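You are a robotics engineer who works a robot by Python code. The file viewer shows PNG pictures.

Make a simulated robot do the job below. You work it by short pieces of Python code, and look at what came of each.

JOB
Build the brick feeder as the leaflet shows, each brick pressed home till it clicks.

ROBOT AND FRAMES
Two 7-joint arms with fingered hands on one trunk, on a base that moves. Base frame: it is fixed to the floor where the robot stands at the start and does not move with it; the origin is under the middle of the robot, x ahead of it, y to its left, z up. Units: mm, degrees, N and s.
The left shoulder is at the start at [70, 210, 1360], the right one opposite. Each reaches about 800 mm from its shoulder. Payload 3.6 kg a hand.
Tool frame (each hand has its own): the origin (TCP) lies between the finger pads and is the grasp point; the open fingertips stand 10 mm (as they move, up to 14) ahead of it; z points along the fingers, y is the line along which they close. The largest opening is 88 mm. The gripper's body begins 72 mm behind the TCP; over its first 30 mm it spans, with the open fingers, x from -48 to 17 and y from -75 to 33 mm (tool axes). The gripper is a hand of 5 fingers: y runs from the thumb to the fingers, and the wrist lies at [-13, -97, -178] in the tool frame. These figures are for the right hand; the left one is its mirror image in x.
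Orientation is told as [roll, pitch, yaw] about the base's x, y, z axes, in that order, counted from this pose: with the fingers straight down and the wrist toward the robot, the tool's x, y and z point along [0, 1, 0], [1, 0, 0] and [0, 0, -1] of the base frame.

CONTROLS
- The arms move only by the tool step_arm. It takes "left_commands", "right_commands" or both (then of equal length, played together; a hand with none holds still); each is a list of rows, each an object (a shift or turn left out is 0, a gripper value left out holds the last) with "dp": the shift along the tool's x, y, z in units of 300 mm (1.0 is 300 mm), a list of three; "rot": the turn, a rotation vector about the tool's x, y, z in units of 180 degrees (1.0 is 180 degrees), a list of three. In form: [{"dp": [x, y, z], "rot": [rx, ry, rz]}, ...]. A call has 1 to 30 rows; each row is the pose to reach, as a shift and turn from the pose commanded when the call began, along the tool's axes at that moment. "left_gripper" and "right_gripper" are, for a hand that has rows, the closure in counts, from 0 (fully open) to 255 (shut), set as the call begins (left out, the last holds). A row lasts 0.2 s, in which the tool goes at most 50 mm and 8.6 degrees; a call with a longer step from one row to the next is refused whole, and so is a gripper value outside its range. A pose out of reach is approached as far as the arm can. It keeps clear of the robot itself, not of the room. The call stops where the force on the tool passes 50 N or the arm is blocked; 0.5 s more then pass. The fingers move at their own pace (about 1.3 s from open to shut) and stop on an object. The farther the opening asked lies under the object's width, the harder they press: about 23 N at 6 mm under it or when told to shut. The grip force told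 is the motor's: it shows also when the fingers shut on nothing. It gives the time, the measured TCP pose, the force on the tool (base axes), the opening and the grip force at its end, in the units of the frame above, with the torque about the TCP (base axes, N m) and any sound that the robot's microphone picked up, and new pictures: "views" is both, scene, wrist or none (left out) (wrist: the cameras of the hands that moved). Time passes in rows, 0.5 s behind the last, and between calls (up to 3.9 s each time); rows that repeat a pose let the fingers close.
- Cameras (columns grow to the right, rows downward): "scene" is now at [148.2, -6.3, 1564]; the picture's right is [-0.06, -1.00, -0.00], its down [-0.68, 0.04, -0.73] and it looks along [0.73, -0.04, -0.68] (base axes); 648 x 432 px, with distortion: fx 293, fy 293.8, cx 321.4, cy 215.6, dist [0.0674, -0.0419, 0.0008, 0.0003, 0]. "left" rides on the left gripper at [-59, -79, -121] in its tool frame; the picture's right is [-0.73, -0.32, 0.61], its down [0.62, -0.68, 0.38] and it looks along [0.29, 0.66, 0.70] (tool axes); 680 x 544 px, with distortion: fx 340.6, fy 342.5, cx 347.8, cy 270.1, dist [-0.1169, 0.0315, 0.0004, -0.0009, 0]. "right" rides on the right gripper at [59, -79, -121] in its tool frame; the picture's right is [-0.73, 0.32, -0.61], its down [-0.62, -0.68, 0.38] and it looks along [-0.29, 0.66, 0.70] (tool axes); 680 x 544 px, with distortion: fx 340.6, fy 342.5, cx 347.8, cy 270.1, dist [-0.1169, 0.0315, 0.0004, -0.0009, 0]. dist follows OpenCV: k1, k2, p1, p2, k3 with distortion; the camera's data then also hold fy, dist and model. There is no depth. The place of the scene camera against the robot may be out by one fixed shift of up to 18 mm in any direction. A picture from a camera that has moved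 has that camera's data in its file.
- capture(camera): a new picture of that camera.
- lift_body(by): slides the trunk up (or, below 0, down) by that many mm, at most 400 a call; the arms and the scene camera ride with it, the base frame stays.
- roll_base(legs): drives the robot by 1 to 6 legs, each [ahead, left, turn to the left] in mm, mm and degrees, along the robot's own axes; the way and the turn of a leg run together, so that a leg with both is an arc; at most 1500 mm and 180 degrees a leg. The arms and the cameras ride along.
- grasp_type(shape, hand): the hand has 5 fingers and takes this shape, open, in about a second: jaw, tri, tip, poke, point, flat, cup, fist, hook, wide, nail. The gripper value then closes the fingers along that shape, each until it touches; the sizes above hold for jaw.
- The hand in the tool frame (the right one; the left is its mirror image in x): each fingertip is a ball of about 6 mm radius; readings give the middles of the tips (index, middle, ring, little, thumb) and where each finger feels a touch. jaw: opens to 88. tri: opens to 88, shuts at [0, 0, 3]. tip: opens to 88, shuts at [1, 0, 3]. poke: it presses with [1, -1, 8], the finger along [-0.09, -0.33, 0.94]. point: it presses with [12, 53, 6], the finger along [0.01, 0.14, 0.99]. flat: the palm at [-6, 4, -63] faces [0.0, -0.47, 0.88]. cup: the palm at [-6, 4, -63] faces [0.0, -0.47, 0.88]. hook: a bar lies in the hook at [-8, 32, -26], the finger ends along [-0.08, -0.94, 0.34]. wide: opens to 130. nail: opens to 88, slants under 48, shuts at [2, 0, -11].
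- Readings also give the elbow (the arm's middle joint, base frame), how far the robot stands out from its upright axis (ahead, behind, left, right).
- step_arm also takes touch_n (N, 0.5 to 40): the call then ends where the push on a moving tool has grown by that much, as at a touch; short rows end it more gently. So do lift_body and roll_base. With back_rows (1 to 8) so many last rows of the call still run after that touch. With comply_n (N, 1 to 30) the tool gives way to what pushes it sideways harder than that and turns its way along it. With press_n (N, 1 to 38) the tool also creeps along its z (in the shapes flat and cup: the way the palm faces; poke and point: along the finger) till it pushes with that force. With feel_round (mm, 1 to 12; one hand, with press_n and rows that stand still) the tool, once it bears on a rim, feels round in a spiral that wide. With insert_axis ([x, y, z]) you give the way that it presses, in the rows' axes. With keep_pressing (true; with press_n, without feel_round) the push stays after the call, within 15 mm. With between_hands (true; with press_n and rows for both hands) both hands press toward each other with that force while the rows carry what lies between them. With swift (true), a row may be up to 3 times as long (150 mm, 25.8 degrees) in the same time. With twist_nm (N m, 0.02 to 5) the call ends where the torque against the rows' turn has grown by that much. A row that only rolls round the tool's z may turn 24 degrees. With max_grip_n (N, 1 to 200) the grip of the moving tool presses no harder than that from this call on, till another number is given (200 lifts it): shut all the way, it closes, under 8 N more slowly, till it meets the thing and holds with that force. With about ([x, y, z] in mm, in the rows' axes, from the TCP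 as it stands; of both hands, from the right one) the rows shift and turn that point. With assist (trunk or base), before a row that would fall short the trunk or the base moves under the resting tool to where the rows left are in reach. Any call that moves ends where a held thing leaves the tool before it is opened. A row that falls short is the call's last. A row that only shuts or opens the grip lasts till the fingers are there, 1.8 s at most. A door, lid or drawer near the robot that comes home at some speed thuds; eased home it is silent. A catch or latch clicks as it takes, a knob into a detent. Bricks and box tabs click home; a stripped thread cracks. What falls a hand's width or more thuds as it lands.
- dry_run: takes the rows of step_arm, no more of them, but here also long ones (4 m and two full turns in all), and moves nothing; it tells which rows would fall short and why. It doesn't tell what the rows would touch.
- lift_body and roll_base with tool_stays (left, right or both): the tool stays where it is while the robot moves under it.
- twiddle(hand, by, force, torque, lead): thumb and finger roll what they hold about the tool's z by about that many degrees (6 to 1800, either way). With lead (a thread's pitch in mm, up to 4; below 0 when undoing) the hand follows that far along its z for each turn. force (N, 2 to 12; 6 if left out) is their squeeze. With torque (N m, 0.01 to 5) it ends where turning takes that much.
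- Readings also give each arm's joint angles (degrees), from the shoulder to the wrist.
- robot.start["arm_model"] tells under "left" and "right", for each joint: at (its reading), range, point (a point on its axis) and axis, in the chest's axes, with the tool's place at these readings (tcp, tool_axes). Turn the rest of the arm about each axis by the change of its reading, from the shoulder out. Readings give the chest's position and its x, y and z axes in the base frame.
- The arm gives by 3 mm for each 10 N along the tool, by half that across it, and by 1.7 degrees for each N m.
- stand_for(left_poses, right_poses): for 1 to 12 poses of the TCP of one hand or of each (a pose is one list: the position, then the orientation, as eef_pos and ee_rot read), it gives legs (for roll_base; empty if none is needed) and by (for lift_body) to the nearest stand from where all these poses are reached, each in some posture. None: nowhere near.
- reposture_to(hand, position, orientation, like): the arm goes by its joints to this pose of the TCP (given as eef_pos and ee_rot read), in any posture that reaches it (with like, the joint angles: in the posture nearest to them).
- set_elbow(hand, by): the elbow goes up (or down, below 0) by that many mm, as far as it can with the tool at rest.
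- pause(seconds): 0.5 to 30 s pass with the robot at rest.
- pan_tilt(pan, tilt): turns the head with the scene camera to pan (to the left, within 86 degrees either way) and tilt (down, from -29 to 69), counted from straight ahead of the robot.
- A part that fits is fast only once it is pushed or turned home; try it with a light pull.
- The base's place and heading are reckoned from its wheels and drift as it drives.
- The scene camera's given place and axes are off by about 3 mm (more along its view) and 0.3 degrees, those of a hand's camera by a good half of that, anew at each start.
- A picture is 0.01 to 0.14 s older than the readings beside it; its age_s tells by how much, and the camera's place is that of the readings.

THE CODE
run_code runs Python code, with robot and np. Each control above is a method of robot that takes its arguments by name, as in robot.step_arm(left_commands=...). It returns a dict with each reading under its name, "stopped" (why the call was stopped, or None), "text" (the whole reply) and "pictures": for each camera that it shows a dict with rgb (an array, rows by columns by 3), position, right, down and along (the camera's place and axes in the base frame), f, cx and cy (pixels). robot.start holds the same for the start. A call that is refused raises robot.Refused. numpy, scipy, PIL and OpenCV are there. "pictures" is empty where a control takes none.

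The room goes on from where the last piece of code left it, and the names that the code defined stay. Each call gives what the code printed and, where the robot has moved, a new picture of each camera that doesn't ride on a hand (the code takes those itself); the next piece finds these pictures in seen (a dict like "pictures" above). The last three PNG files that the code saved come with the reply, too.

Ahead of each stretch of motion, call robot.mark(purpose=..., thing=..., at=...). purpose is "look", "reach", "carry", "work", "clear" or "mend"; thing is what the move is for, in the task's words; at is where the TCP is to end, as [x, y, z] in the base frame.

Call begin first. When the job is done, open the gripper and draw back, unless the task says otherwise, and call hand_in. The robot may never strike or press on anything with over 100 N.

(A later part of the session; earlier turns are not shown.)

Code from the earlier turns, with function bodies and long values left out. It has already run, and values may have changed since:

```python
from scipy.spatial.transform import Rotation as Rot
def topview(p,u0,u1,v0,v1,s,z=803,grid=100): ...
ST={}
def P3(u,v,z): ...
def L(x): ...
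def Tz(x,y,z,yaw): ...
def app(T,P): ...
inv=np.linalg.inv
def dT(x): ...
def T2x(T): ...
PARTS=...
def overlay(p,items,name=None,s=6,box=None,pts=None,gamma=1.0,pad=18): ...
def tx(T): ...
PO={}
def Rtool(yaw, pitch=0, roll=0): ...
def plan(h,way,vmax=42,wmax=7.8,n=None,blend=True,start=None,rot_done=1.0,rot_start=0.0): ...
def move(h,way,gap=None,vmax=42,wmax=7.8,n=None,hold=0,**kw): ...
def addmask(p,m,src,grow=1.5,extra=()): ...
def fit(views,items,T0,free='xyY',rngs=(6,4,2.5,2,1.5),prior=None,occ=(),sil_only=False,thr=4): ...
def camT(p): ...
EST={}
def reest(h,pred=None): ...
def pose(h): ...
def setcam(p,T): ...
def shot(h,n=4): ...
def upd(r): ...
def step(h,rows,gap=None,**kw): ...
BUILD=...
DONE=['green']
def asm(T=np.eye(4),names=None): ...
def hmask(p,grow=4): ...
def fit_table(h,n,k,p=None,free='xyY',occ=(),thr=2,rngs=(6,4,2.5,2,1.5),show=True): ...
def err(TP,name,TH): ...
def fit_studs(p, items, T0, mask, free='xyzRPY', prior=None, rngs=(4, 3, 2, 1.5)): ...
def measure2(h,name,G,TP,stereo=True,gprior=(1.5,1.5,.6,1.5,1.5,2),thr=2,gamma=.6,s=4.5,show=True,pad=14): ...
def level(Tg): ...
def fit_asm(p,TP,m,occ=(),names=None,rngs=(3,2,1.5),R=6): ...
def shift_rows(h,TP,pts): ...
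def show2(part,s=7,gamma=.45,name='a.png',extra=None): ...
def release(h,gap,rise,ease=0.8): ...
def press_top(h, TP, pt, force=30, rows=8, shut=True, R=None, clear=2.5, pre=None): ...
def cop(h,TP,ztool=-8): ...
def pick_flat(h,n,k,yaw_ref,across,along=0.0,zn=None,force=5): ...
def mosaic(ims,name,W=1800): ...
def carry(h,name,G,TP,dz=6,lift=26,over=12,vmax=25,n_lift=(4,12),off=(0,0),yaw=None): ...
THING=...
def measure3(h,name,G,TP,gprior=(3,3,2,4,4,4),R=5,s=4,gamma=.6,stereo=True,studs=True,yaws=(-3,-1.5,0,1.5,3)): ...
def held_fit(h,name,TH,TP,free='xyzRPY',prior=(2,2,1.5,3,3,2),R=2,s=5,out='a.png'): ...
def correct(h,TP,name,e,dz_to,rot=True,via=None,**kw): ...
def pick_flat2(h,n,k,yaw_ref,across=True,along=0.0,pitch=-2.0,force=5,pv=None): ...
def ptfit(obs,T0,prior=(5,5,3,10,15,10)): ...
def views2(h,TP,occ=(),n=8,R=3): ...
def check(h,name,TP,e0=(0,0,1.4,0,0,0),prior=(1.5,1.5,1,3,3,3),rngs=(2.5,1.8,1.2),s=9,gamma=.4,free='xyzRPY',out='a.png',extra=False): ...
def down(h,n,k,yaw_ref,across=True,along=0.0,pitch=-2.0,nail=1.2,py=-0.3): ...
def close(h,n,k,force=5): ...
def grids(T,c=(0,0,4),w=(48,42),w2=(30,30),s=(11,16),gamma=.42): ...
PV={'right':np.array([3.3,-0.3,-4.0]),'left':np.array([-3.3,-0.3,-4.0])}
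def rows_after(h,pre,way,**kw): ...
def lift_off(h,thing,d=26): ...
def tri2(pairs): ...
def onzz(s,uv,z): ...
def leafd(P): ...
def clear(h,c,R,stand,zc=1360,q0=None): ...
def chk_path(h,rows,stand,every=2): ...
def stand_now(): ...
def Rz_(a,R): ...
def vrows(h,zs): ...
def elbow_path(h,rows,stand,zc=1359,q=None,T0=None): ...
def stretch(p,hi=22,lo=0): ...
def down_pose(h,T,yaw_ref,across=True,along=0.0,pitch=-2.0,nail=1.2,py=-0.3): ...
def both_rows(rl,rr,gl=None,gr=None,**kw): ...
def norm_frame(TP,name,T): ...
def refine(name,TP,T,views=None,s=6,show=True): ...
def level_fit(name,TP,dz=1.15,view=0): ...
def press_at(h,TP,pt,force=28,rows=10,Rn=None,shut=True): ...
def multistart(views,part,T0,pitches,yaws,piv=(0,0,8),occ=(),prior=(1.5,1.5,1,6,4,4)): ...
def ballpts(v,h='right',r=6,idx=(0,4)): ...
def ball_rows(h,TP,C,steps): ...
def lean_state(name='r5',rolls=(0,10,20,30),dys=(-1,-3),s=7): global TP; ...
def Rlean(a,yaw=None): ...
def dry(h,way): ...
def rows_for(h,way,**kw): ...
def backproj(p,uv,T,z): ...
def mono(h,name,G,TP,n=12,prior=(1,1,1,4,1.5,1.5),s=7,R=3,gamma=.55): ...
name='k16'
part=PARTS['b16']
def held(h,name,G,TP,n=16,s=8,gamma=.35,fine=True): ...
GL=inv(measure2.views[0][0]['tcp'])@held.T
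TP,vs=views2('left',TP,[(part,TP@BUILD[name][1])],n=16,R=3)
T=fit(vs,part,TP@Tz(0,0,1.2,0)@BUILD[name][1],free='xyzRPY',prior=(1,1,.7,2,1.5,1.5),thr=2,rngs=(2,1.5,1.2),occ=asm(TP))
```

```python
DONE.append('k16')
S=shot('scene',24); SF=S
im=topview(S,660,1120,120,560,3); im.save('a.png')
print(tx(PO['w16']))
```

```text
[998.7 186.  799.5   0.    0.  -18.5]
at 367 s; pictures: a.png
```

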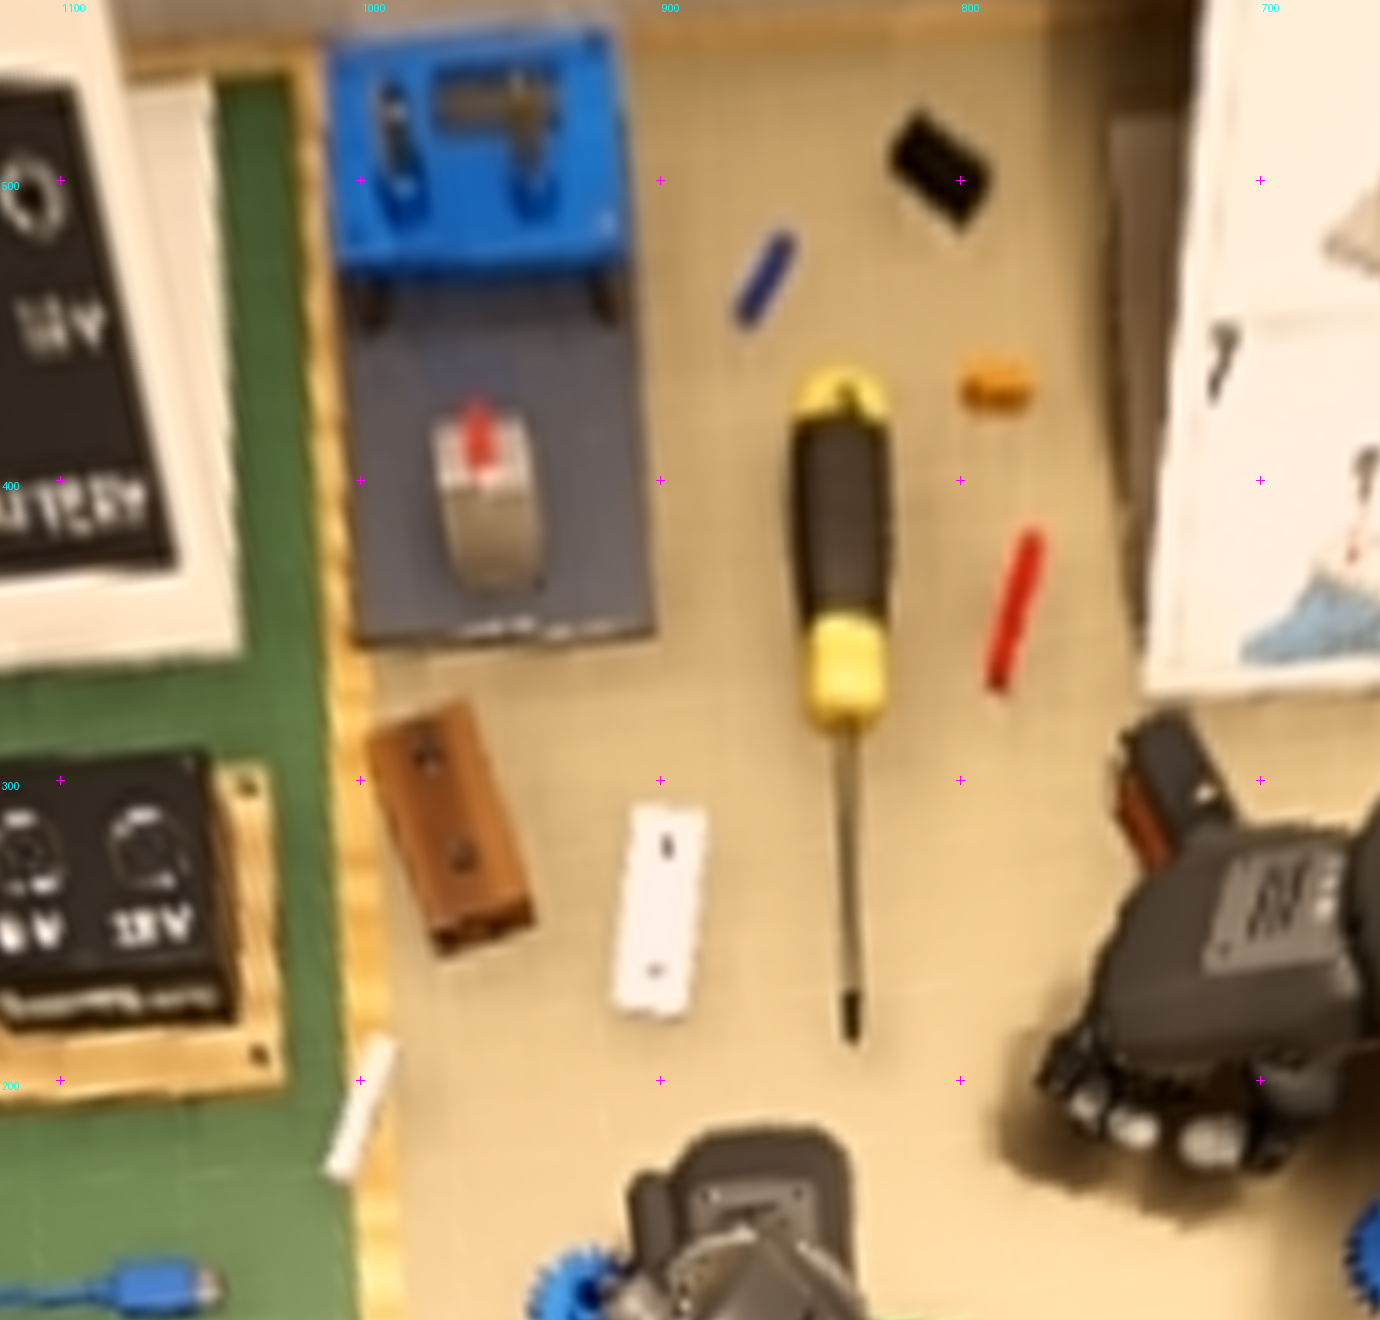

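```python
h='left'; name='w16'
Tw=PO['w16']; Rw=Rtool(tx(Tw)[5]); c=Tw[:3,3]+[0,0,34]
p0,R0=pose(h)
robot.mark(purpose="reach",thing=THING[name],at=L(Tw[:3,3]+[0,0,11]))
rows=rows_after(h,[6,16],[(p0+[0,0,30],R0),(c+[0,0,14],Rw),(c,Rw)],vmax=36)
r=step(h,rows,gap=60)
r=upd(robot.grasp_type(shape='tip',hand='left')); reest('left')
IMS=[]; ok,p,T=fit_table(h,'w16','b16')
pr_=shot('right',10); TPr=fit_asm(pr_,TP,hmask(pr_),R=4); print(tx(TPr),fit.med,fit.n)
mosaic(IMS+[overlay(pr_,asm(TPr),s=7,gamma=.6)],'a.png',W=2200)
```

```text
left t 370.0 uvz [997.3 187.4 821. ] rpy [ -0.    0.8 -18.8] F [0.4, 0.1, 0.1] gap 60.5 grip 0.0 stop None []
w16 [998.1 185.9 799.5   0.    0.  -18.5] 0.3 220 [0.75] in tool [  0.3  -1.6  21.4 180.    0.8  89.7] OK
[845.9  85.  799.6   0.2   0.   87.2] 0.15 1240
at 371 s; pictures: scene, a.png
```

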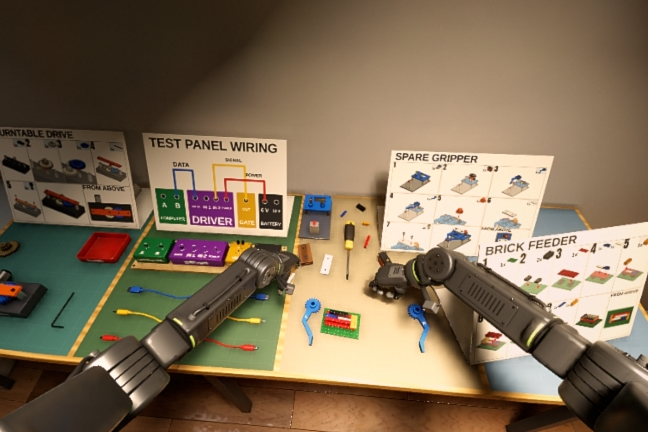

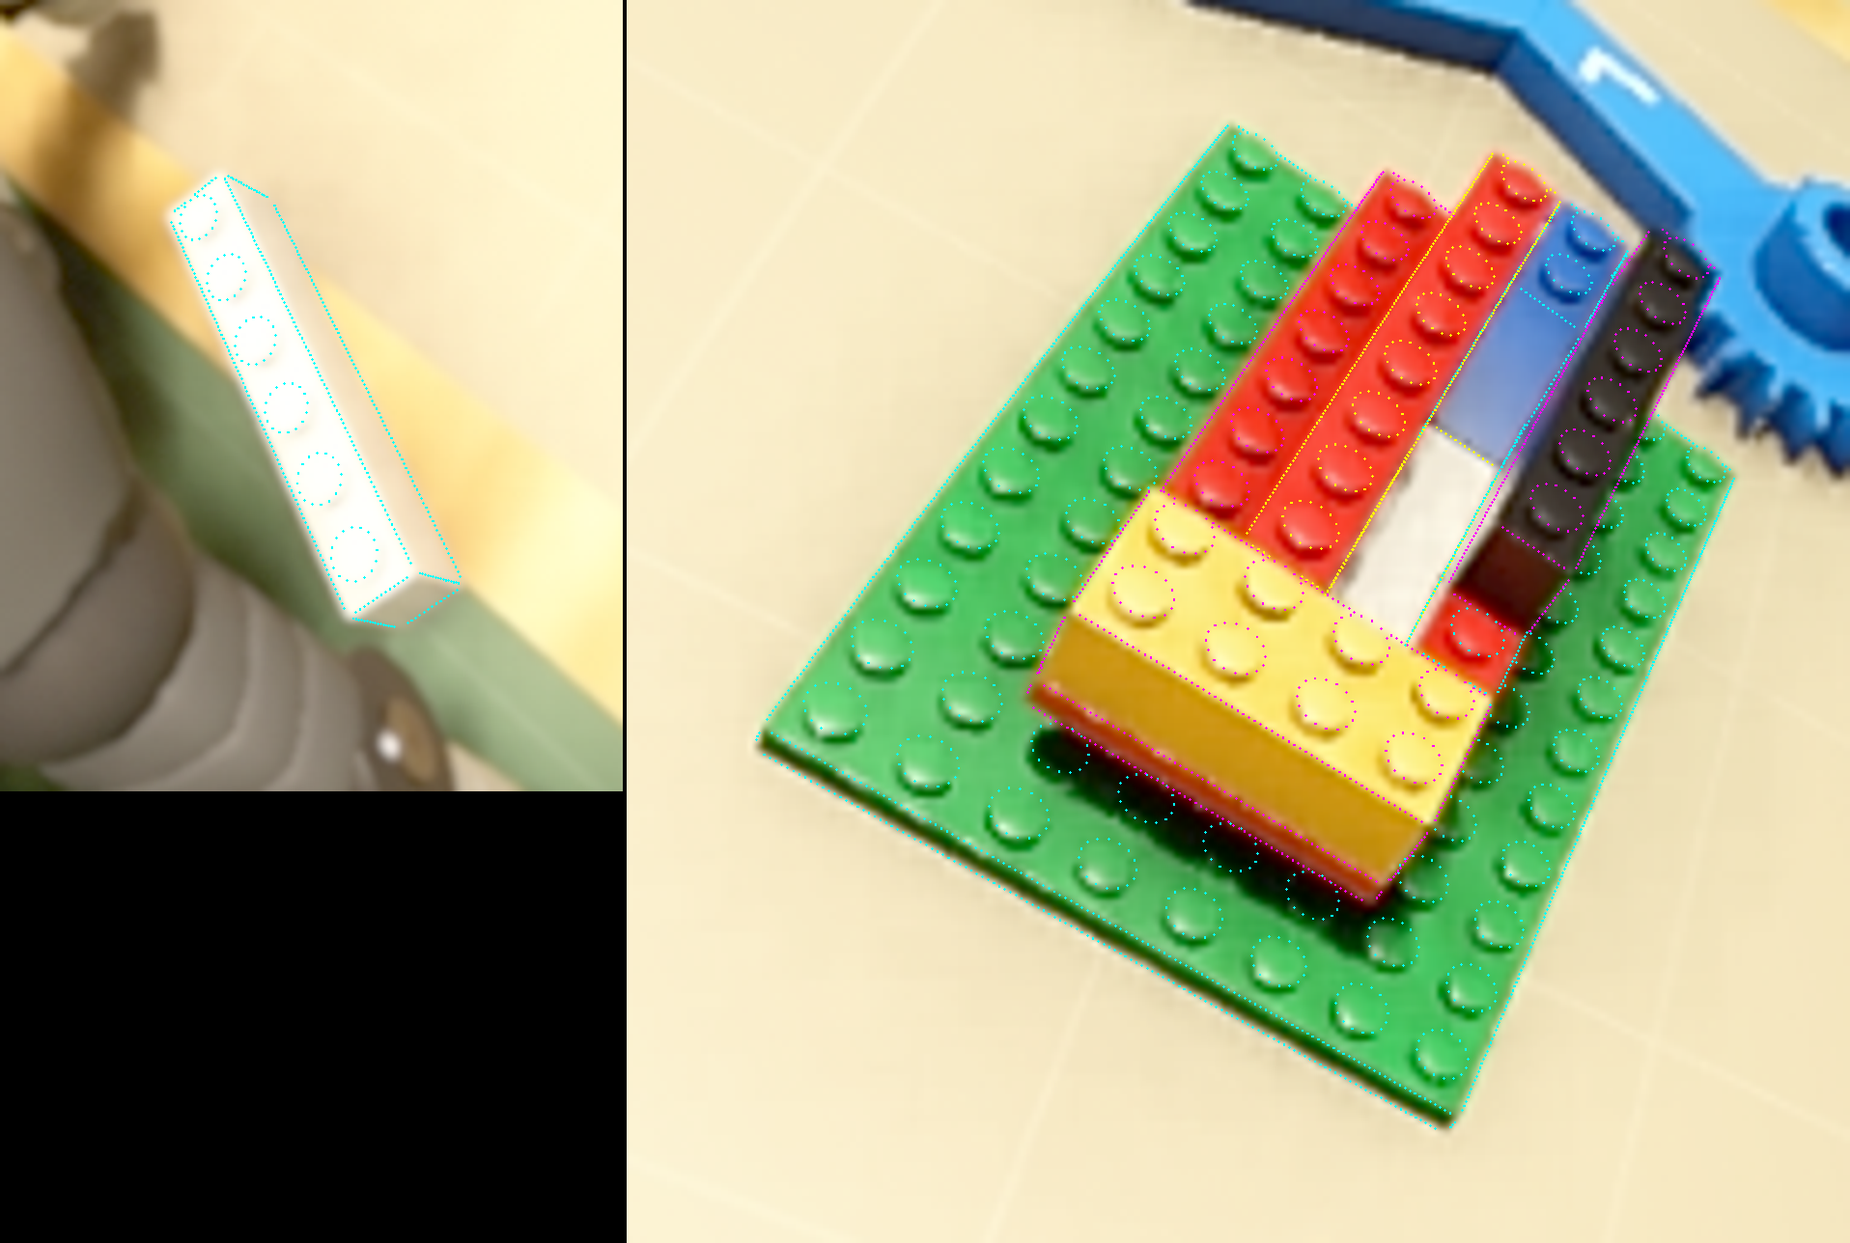

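```python
TP=TPr
T=PO['w16']; R=Rtool(tx(T)[5]); c=T[:3,3]-R@np.array([0.0,-0.5,11.2])
r=move(h,[(c,R)],vmax=4,gap=56)
tips=np.array(ST['left_fingertips']); print(tips[[0,4]],ST.get('left_touch'))
IMS=[]; ok,p,T=fit_table(h,'w16','b16'); print([app(inv(T)@EST[h],tips[i]).round(1) for i in (0,4)])
overlay(p,[(part,T)],s=5,gamma=1,pad=45,pts=ballpts(p,'left'),name='a.png');
```

```text
left t 372.5 uvz [998.4 185.5 810.7] rpy [  0.2   0.  -18.5] F [-0.5, 0.1, -0.9] gap 57.7 grip 0.1 stop None []
[[ -0.4  33.3   3.2]
 [  0.  -34.8   3.2]] None
w16 [997.3 185.8 799.5   0.    0.  -18.6] 0.22 211 [0.61] in tool [ -0.9   0.6  11.2 179.8   0.   90.1] OK
[array([32.7,  0.6,  8. ]), array([-35.4,   0.8,   8. ])]
at 373 s; pictures: scene, a.png
```

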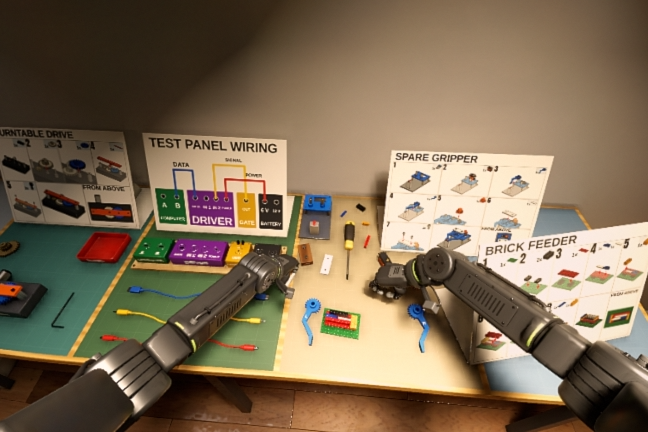

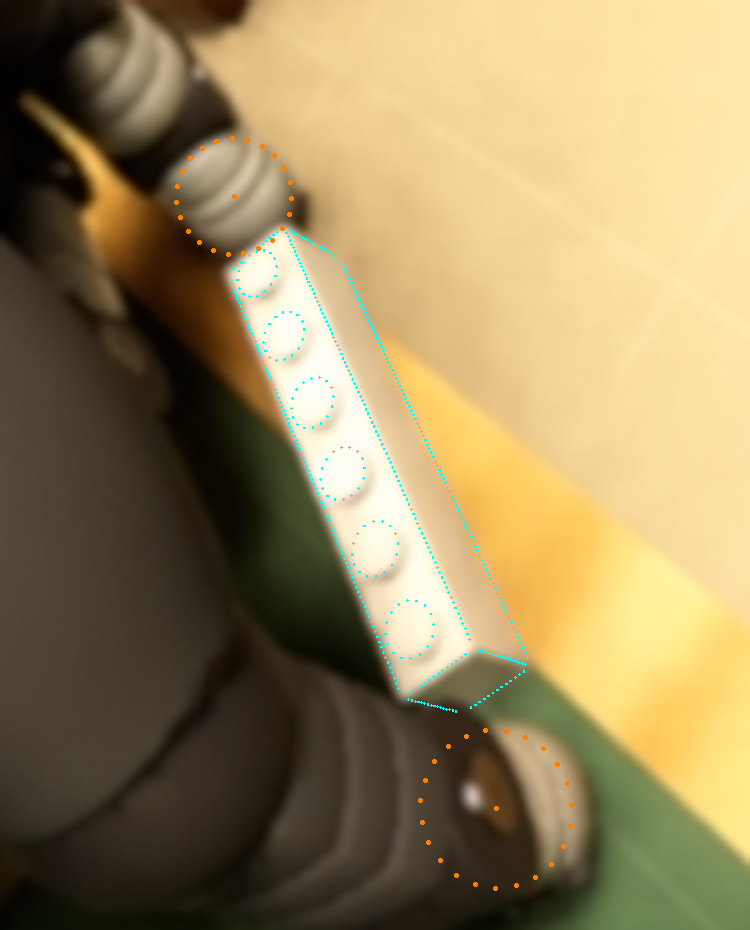

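```python
w=dict(dp=[-0.8/300,0.6/300,-0.4/300],rot=[0,0,0])
r=step(h,[w]*5,gap=36,max_grip_n=5)
tips=np.array(ST['left_fingertips']); print(tips[[0,4]],ST.get('left_touch'))
IMS=[]; ok,p,T=fit_table(h,'w16','b16'); print([app(inv(T)@EST[h],tips[i]).round(1) for i in (0,4)])
G=inv(EST[h])@T
overlay(p,[(part,T)],s=5,gamma=1,pad=45,pts=ballpts(p,'left'),name='a.png');
```

```text
left t 373.9 uvz [997.9 185.7 810.7] rpy [  0.3   0.  -18.4] F [0.04, -0.17, -0.04] gap 42.7 grip 5.3 stop None []
[[  0.2  27.1   2.3]
 [ -0.3 -29.2   2.7]] [[-0.3, 22.5, 3.5], None, None, None, [0.2, -25.3, 3.6]]
w16 [997.9 184.4 799.5   0.    0.  -18.4] 0.21 156 [0.65] in tool [ -0.4  -1.3  11.2 179.7   0.   90. ] OK
[array([28.4,  0.6,  8.9]), array([-27.9,   0.1,   8.5])]
at 374 s; pictures: scene, a.png
```

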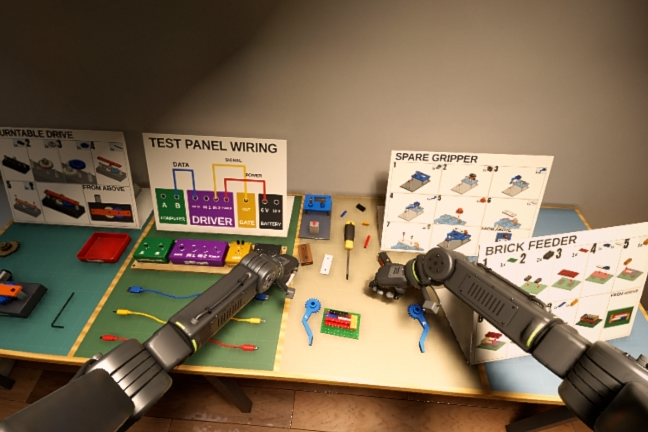

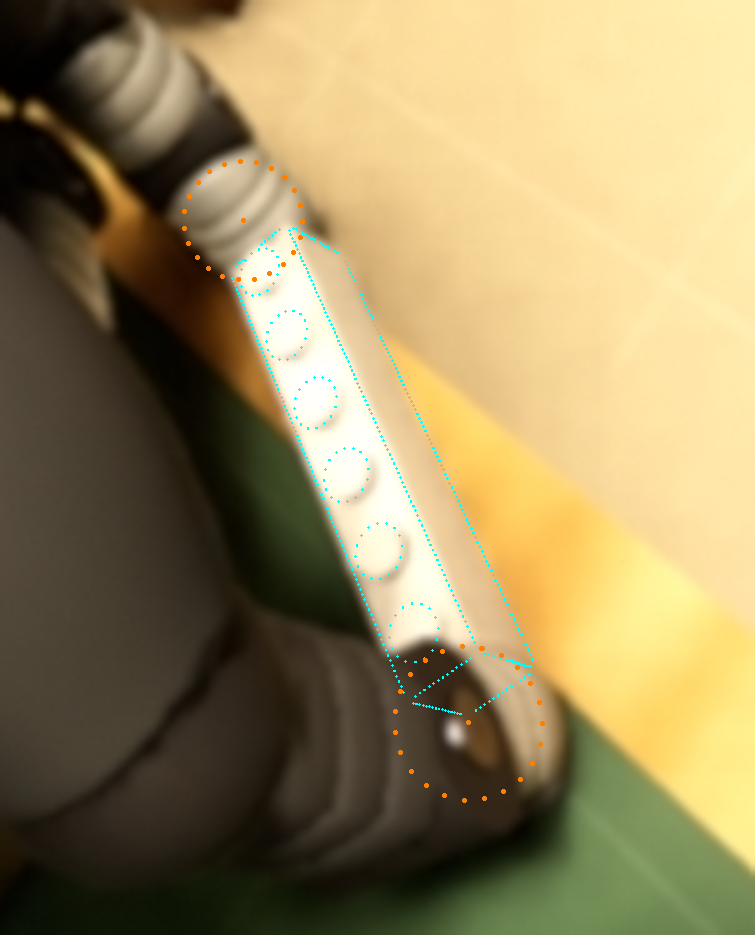

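```python
c=[TP@Tz(0,0.5,7,0)@BUILD[name][1]@Tz(0,0,0,a)@inv(G) for a in (0,180)]
Tg=min(c,key=lambda T:Rot.from_matrix(T[:3,:3].T@Rtool(-92)).magnitude()); print(tx(Tg))
pl,Rl=pose('left'); pr,Rr=pose('right')
rl=rows_after('left',[3,10,22],[(np.r_[pl[:2],Tg[2,3]+16],Rl),(Tg[:3,3]+[0,0,16],Tg[:3,:3]),(Tg[:3,3],Tg[:3,:3])],vmax=24,wmax=7.4)
rr=plan('right',[(P3(738,100,852),Rtool(15))],n=11); rr+= [rr[-1]]*(len(rl)-len(rr)); print(len(rl))
print(robot.dry_run(left_commands=rl,right_commands=rr)['text'].split('\n')[0])
robot.mark(purpose="carry",thing=THING[name],at=L(Tg[:3,3]))
r=both_rows(rl,rr)
TP,vs=views2('left',TP,[(part,EST['left']@G)],n=14,R=4)
res=[]
for rol in (-4,0,4):
  for dz in (-1,0,1):
    T0=EST['left']@G@dT(np.r_[0,0,dz,rol,0,0])
    try:
        T=fit(vs,part,T0,free='xyzRPY',prior=(1.5,1.5,1.5,5,2,2),thr=2,rngs=(3,2,1.5),occ=asm(TP)); res.append((fit.med,fit.n,err(TP,name,T),T))
    except Exception as ex: pass
res.sort(key=lambda b:b[0]/b[1]**2); print('by G',err(TP,name,EST['left']@G))
for b in res[:8]: print(b[:3])
measure2.views=vs; measure2.TH=res[0][3]; show2(part,s=6,gamma=.9)
```

```text
[852.8  81.3 843.5 180.   -0.1  -2.8]
17
every row is in reach
left t 377.8 uvz [852.5  80.9 843.9] rpy [  0.    0.  -92.9] F [0.4, 0.1, -0.5] gap 42.4 grip 5.2 stop None []
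    [-1.2, 26.2, 3.4] [2.0, -29.9, 2.6] [[0.0, 22.6, 2.8], None, None, None, [-0.2, -24.8, 2.0]]
right t 377.8 uvz [738.  100.2 852.2] rpy [-0.1  0.1 14.9] F [-0.1, -0.1, 0.1] gap 6.8 grip 0.1 stop None []
    [2.5, 8.5, -10.3] [1.7, -10.1, -12.1] None
 asm [847.6  84.7 800.2  -0.1  -0.3  87.5] 0.47 1103 moved [ 1.7  0.3  0.6 -0.3 -0.3  0.3]
by G [-1.81, 0.41, 6.89, 0.37, 0.27, -0.4]
(0.09, 323, [-2.55, -0.4, 6.61, -1.17, -1.09, -1.6])
(0.09, 322, [-2.55, -0.41, 6.59, -1.11, -1.11, -1.59])
(0.09, 321, [-2.08, -0.58, 6.28, -1.15, -0.31, -1.97])
(0.09, 318, [-0.64, 0.18, 7.98, -1.28, -1.02, -1.64])
(0.09, 317, [-2.19, -0.37, 6.73, -1.24, -1.01, -1.63])
(0.1, 323, [-2.21, -0.67, 6.05, -1.06, -0.5, -1.86])
(0.1, 320, [-1.91, -0.13, 7.27, -1.34, -0.97, -1.66])
(0.1, 319, [-0.6, 0.16, 7.96, -1.33, -0.99, -1.66])
at 378 s; pictures: scene, a.png
```

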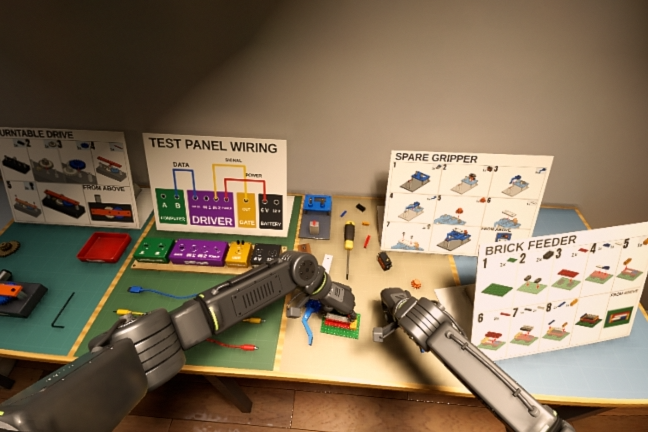

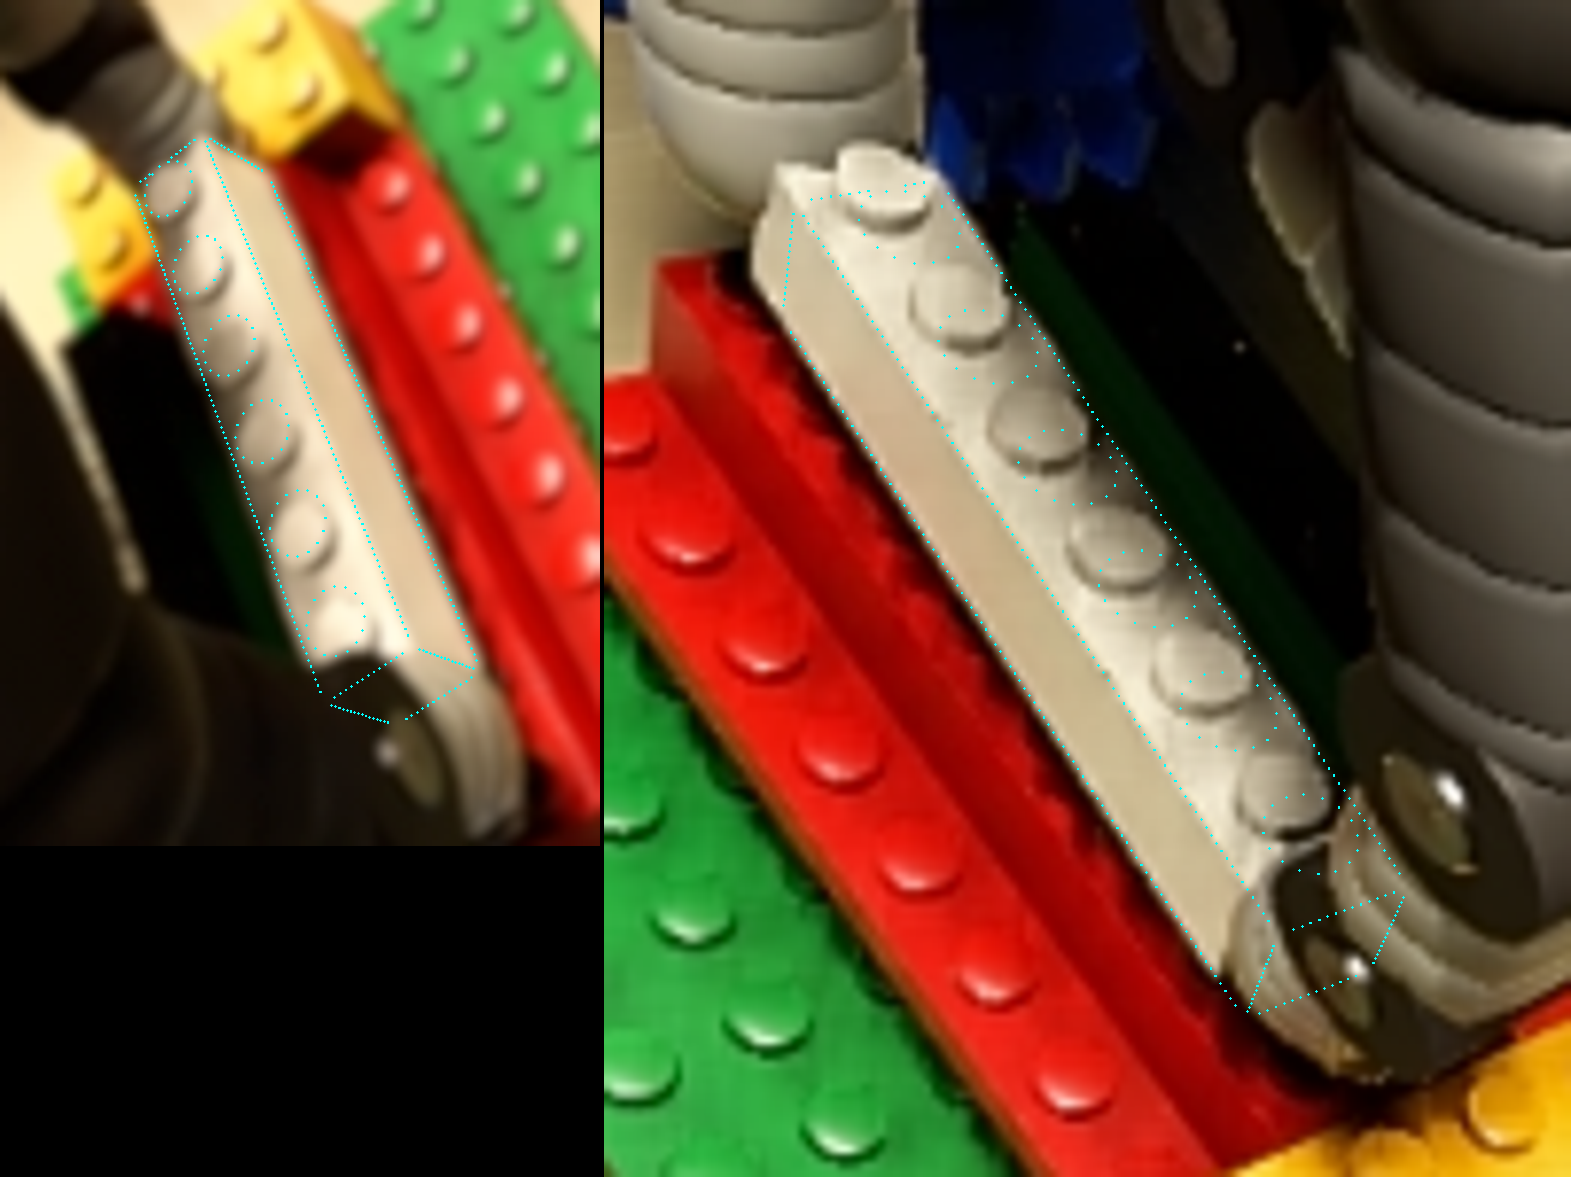

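```python
def views_r(TP,occ,n=14,R=3):
    """right camera leads; the left hand holds the part"""
    p=shot('right',n); q=shot('left',n); mp=addmask(p,hmask(p).astype(np.uint8),q,3); mq=hmask(q)
    TP2=fit_asm(p,TP,mp,occ,R=R); print(' asm R',tx(TP2),fit.med,fit.n)
    TQ=fit_asm(q,TP2,mq,occ,R=R); print(' asm L',tx(TQ),fit.med,fit.n)
    D=TP2@inv(TQ); setcam(q,D@camT(q)); q['tcp']=D@q['tcp']; mp=addmask(p,hmask(p).astype(np.uint8),q,3)
    return TP2,[(p,mp),(q,mq)]
def fit_r(name,TP,vs,T0,prior=(1.5,1.5,1.5,4,2,2),dxs=(0,),s=6,gamma=.8):
    part=PARTS[BUILD[name][0]]; res=[]
    for dx in dxs:
        T=T0.copy(); T[:3,3]+=TP[:3,0]*dx
        T=fit(vs,part,T,free='xyzRPY',prior=prior,thr=2,rngs=(3,2,1.5),occ=asm(TP)); print('  edges',dx,err(TP,name,T),fit.med,[len(E[1]) for E in fit.E],fit.sd); res.append((fit.med/fit.n**2,T))
    T=min(res,key=lambda b:b[0])[1]
    measure2.views=vs; measure2.TH=T; show2(part,s=s,gamma=gamma,extra=None)
    return T
TP,vs=views_r(TP,[(part,EST['left']@G)])
T0=TP@Tz(0.5,-0.2,7,0)@BUILD[name][1]@dT(np.r_[0,0,0,-1,-.5,-1.7])
T=fit_r(name,TP,vs,T0,dxs=(-1,0,1))
T2=fit_studs(vs[0][0],[(part,np.eye(4))],T,vs[0][1],prior=(1,.5,.5,2,1,1),rngs=(4,3,2,1.5)); print(err(TP,name,T2),fit_studs.info)
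mosaic([overlay(v,[(part,T)]+asm(TP),s=s_,gamma=.7,pad=5) for (v,_),s_ in zip(vs,(3.5,4.5))],'b.png',W=2200)
```

```text
asm R [846.2  86.3 800.1  -0.1  -0.4  87.4] 0.15 1156
 asm L [847.7  84.7 800.3  -0.3  -0.4  87.5] 0.45 1106
  edges -1 [0.62, -0.55, 6.57, -1.13, -0.88, -1.69] 0.09 [161, 156] [0.5 0.3 0.6 0.3 1.  0.4]
  edges 0 [0.7, -0.63, 6.43, -1.16, -1.01, -1.62] 0.08 [163, 156] [0.4 0.3 0.6 0.3 0.7 0.3]
  edges 1 [0.96, -0.76, 6.18, -1.12, -0.9, -1.66] 0.08 [161, 157] [0.4 0.3 0.6 0.3 0.8 0.4]
[0.62, -0.75, 6.55, -0.74, -1.36, -1.61] (29, 0.17, np.float64(0.0))
at 378 s; pictures: a.png, b.png
```

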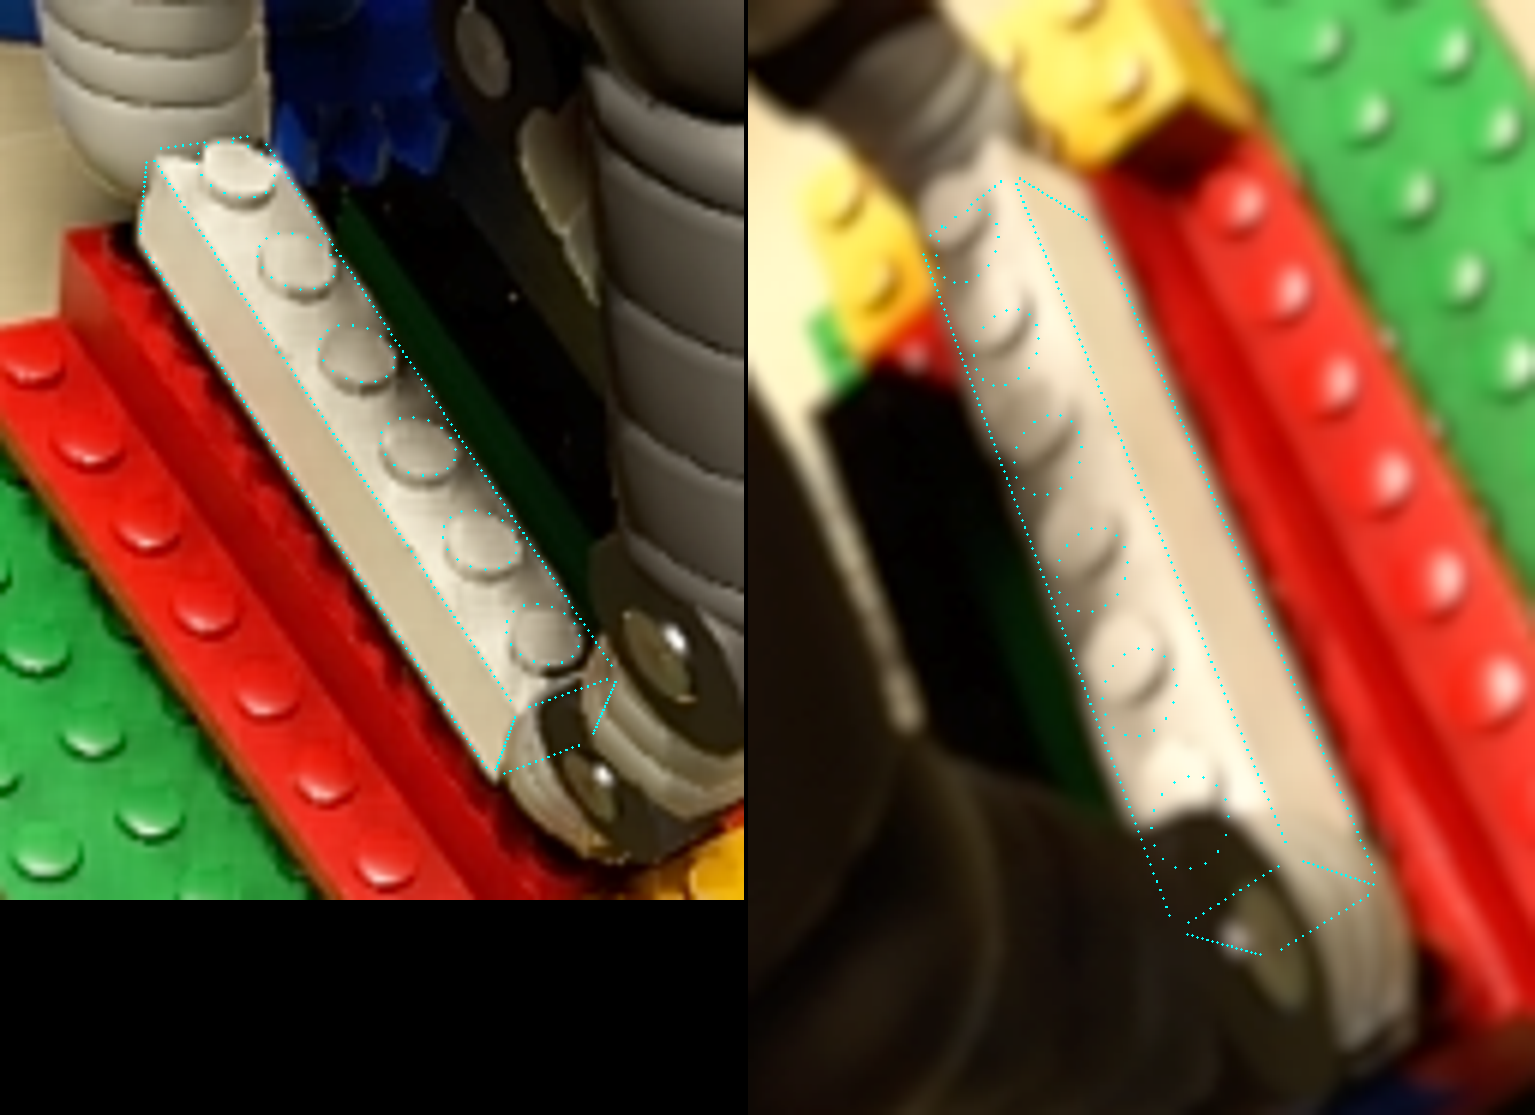

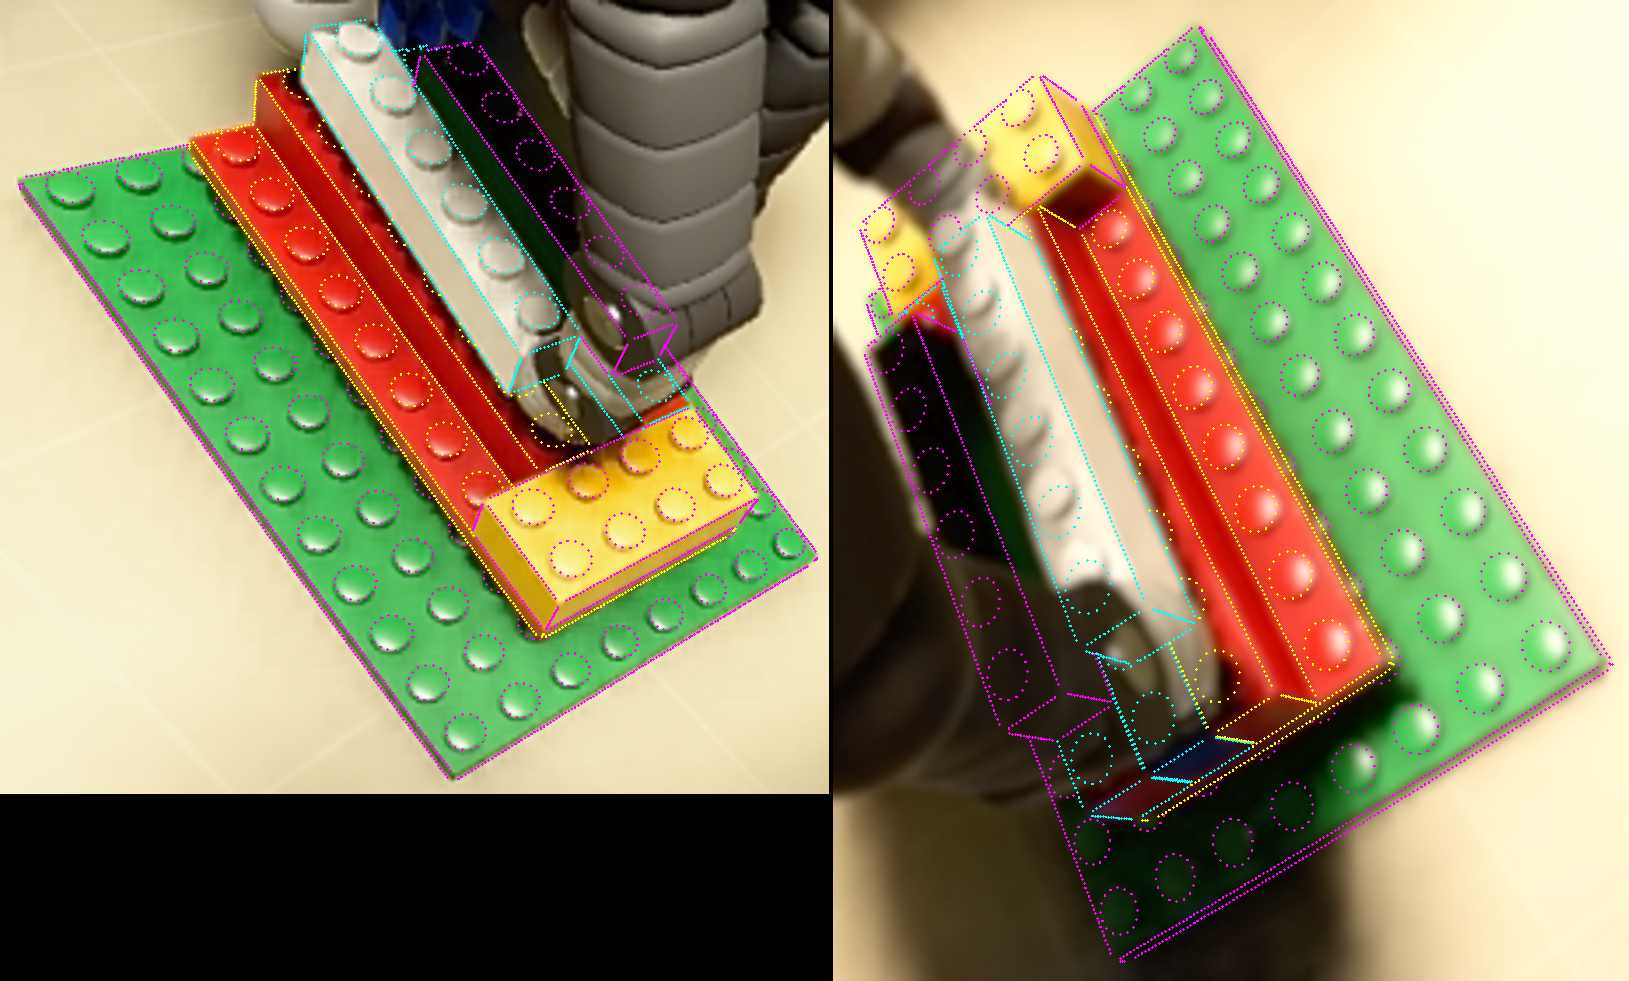

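```python
def tri(name,TP,vs,T,show=True,s=6,gamma=.8,dzs=np.arange(-3,4.1,.5)):
    """slide along the first view's line of sight until the second view's studs agree along the brick"""
    part=PARTS[BUILD[name][0]]; d=np.array(vs[0][0]['position'])-app(T,[0,0,9.6]); d/=d[2]; out=[]
    for dz in dzs:
        T1=T.copy(); T1[:3,3]+=d*dz
        try:
            T2=fit_studs(vs[1][0],[(part,np.eye(4))],T1,vs[1][1],free='x',rngs=(3,2,1.5)); out.append((dz,T2x(inv(T1)@T2)[0],*fit_studs.info[:2]))
        except Exception as ex: pass
    print(np.round(out,2)); return d
d=tri(name,TP,vs,T2)
```

```text
numpy/_core/fromnumeric.py:3860: RuntimeWarning: Mean of empty slice.
  return _methods._mean(a, axis=axis, dtype=dtype,
numpy/_core/_methods.py:144: RuntimeWarning: invalid value encountered in scalar divide
  ret = ret.dtype.type(ret / rcount)
[[-3.   1.5 19.   0.5]
 [-2.5  2.1 19.   0.5]
 [-2.   2.8 19.   0.5]
 [-1.5  3.4 17.   0.3]
 [-1.  -0.1  0.   nan]
 [-0.5  0.5  0.   nan]
 [ 0.  -2.1 13.   0.3]
 [ 0.5 -1.9 20.   0.3]
 [ 1.  -1.3 20.   0.3]
 [ 1.5 -0.6 20.   0.3]
 [ 2.   0.  20.   0.2]
 [ 2.5  0.6 21.   0.2]
 [ 3.   1.2 21.   0.2]
 [ 3.5  1.9 20.   0.2]
 [ 4.   2.5 20.   0.2]]
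at 378 s; pictures: none, as the robot has not moved
```

```python
def stereo_r(name,TP,G,h='left',s=6,gamma=.8,n=14,it=3):
    part=PARTS[BUILD[name][0]]
    TP,vs=views_r(TP,[(part,EST[h]@G)],n=n); T=vs[1][0]['tcp']@G; print(' by G',err(TP,name,T))
    T=fit(vs,part,T,free='xyzRPY',prior=(.5,1,.5,3,1.5,1.5),thr=2,rngs=(2.5,1.5,1.2),occ=asm(TP))
    for k in range(it):
        xs=[]; ds=[]
        for v,m in vs:
            T2=fit_studs(v,[(part,np.eye(4))],T,m,free='x',rngs=(3,2,1.5)); xs.append(T2x(inv(T)@T2)[0])
            d=inv(T)[:3,:3]@(np.array(v['position'])-app(T,[0,0,9.6])); ds.append(d/d[2])
        # x + dx*dz must agree in both views
        dz=(xs[1]-xs[0])/(ds[0][0]-ds[1][0]); dz=float(np.clip(dz,-2,2)); T=T@dT(np.r_[xs[0]+ds[0][0]*dz,(ds[0][1]+ds[1][1])/2*dz,dz,0,0,0])
        T=fit(vs,part,T,free='yRPY',prior=(1,1,1,3,1.5,1.5),thr=2,rngs=(1.5,1.2),occ=asm(TP))
    e=np.array(err(TP,name,T)); print(' stereo',e,np.round(xs,2),fit.med,[len(E[1]) for E in fit.E]); G2=inv(vs[1][0]['tcp'])@T; print(' in tool',T2x(G2))
    measure2.views=vs; measure2.TH=T; show2(part,s=s,gamma=gamma)
    return TP,G2,e
T3=T2.copy(); T3[:3,3]+=d*2.0; G=inv(vs[1][0]['tcp'])@T3
TP,G,e=stereo_r(name,TP,G)
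r=correct('left',TP,name,e*[1,1,1,.7,.7,1],3.3,via=[7,4.5],rot='all')
print(ST['left_fingertips'][0],ST['left_fingertips'][4],ST.get('left_touch'))
TP,G,e=stereo_r(name,TP,G)
```

```text
asm R [846.2  86.3 800.1  -0.1  -0.4  87.4] 0.14 1136
 asm L [847.7  84.7 800.3  -0.2  -0.4  87.5] 0.45 1055
 by G [-0.61, 0.35, 8.66, -0.75, -1.4, -1.61]
 stereo [-0.8  0.5  8.8 -1.5 -0.6 -1.9] [-0.1 -0. ] 0.1 [147, 151]
 in tool [ -0.6  -2.3   9.2 178.3   1.  -88.6]
left t 378.9 uvz [853.6  81.6 838.5] rpy [ -1.   -0.5 -91. ] F [0.4, 1.4, -0.6] gap 42.8 grip 5.0 stop None []
[-0.1, 26.5, 3.1] [-0.1, -28.8, 2.3] [[-0.3, 23.4, 2.7], None, None, None, [-0.3, -24.4, 2.2]]
 asm R [846.3  86.2 800.1  -0.   -0.4  87.4] 0.11 1057
 asm L [846.6  84.8 799.6   0.3  -0.4  87.3] 0.44 967
 by G [1.18, 0.56, 3.95, -0.97, -0.05, 0.26]
 stereo [ 0.7  1.1  3.9 -0.6  0.2  0.9] [-0.  -0.1] 0.19 [169, 149]
 in tool [ -1.2  -1.9   9.3 178.7   0.8 -89.2]
at 379 s; pictures: scene, a.png
```

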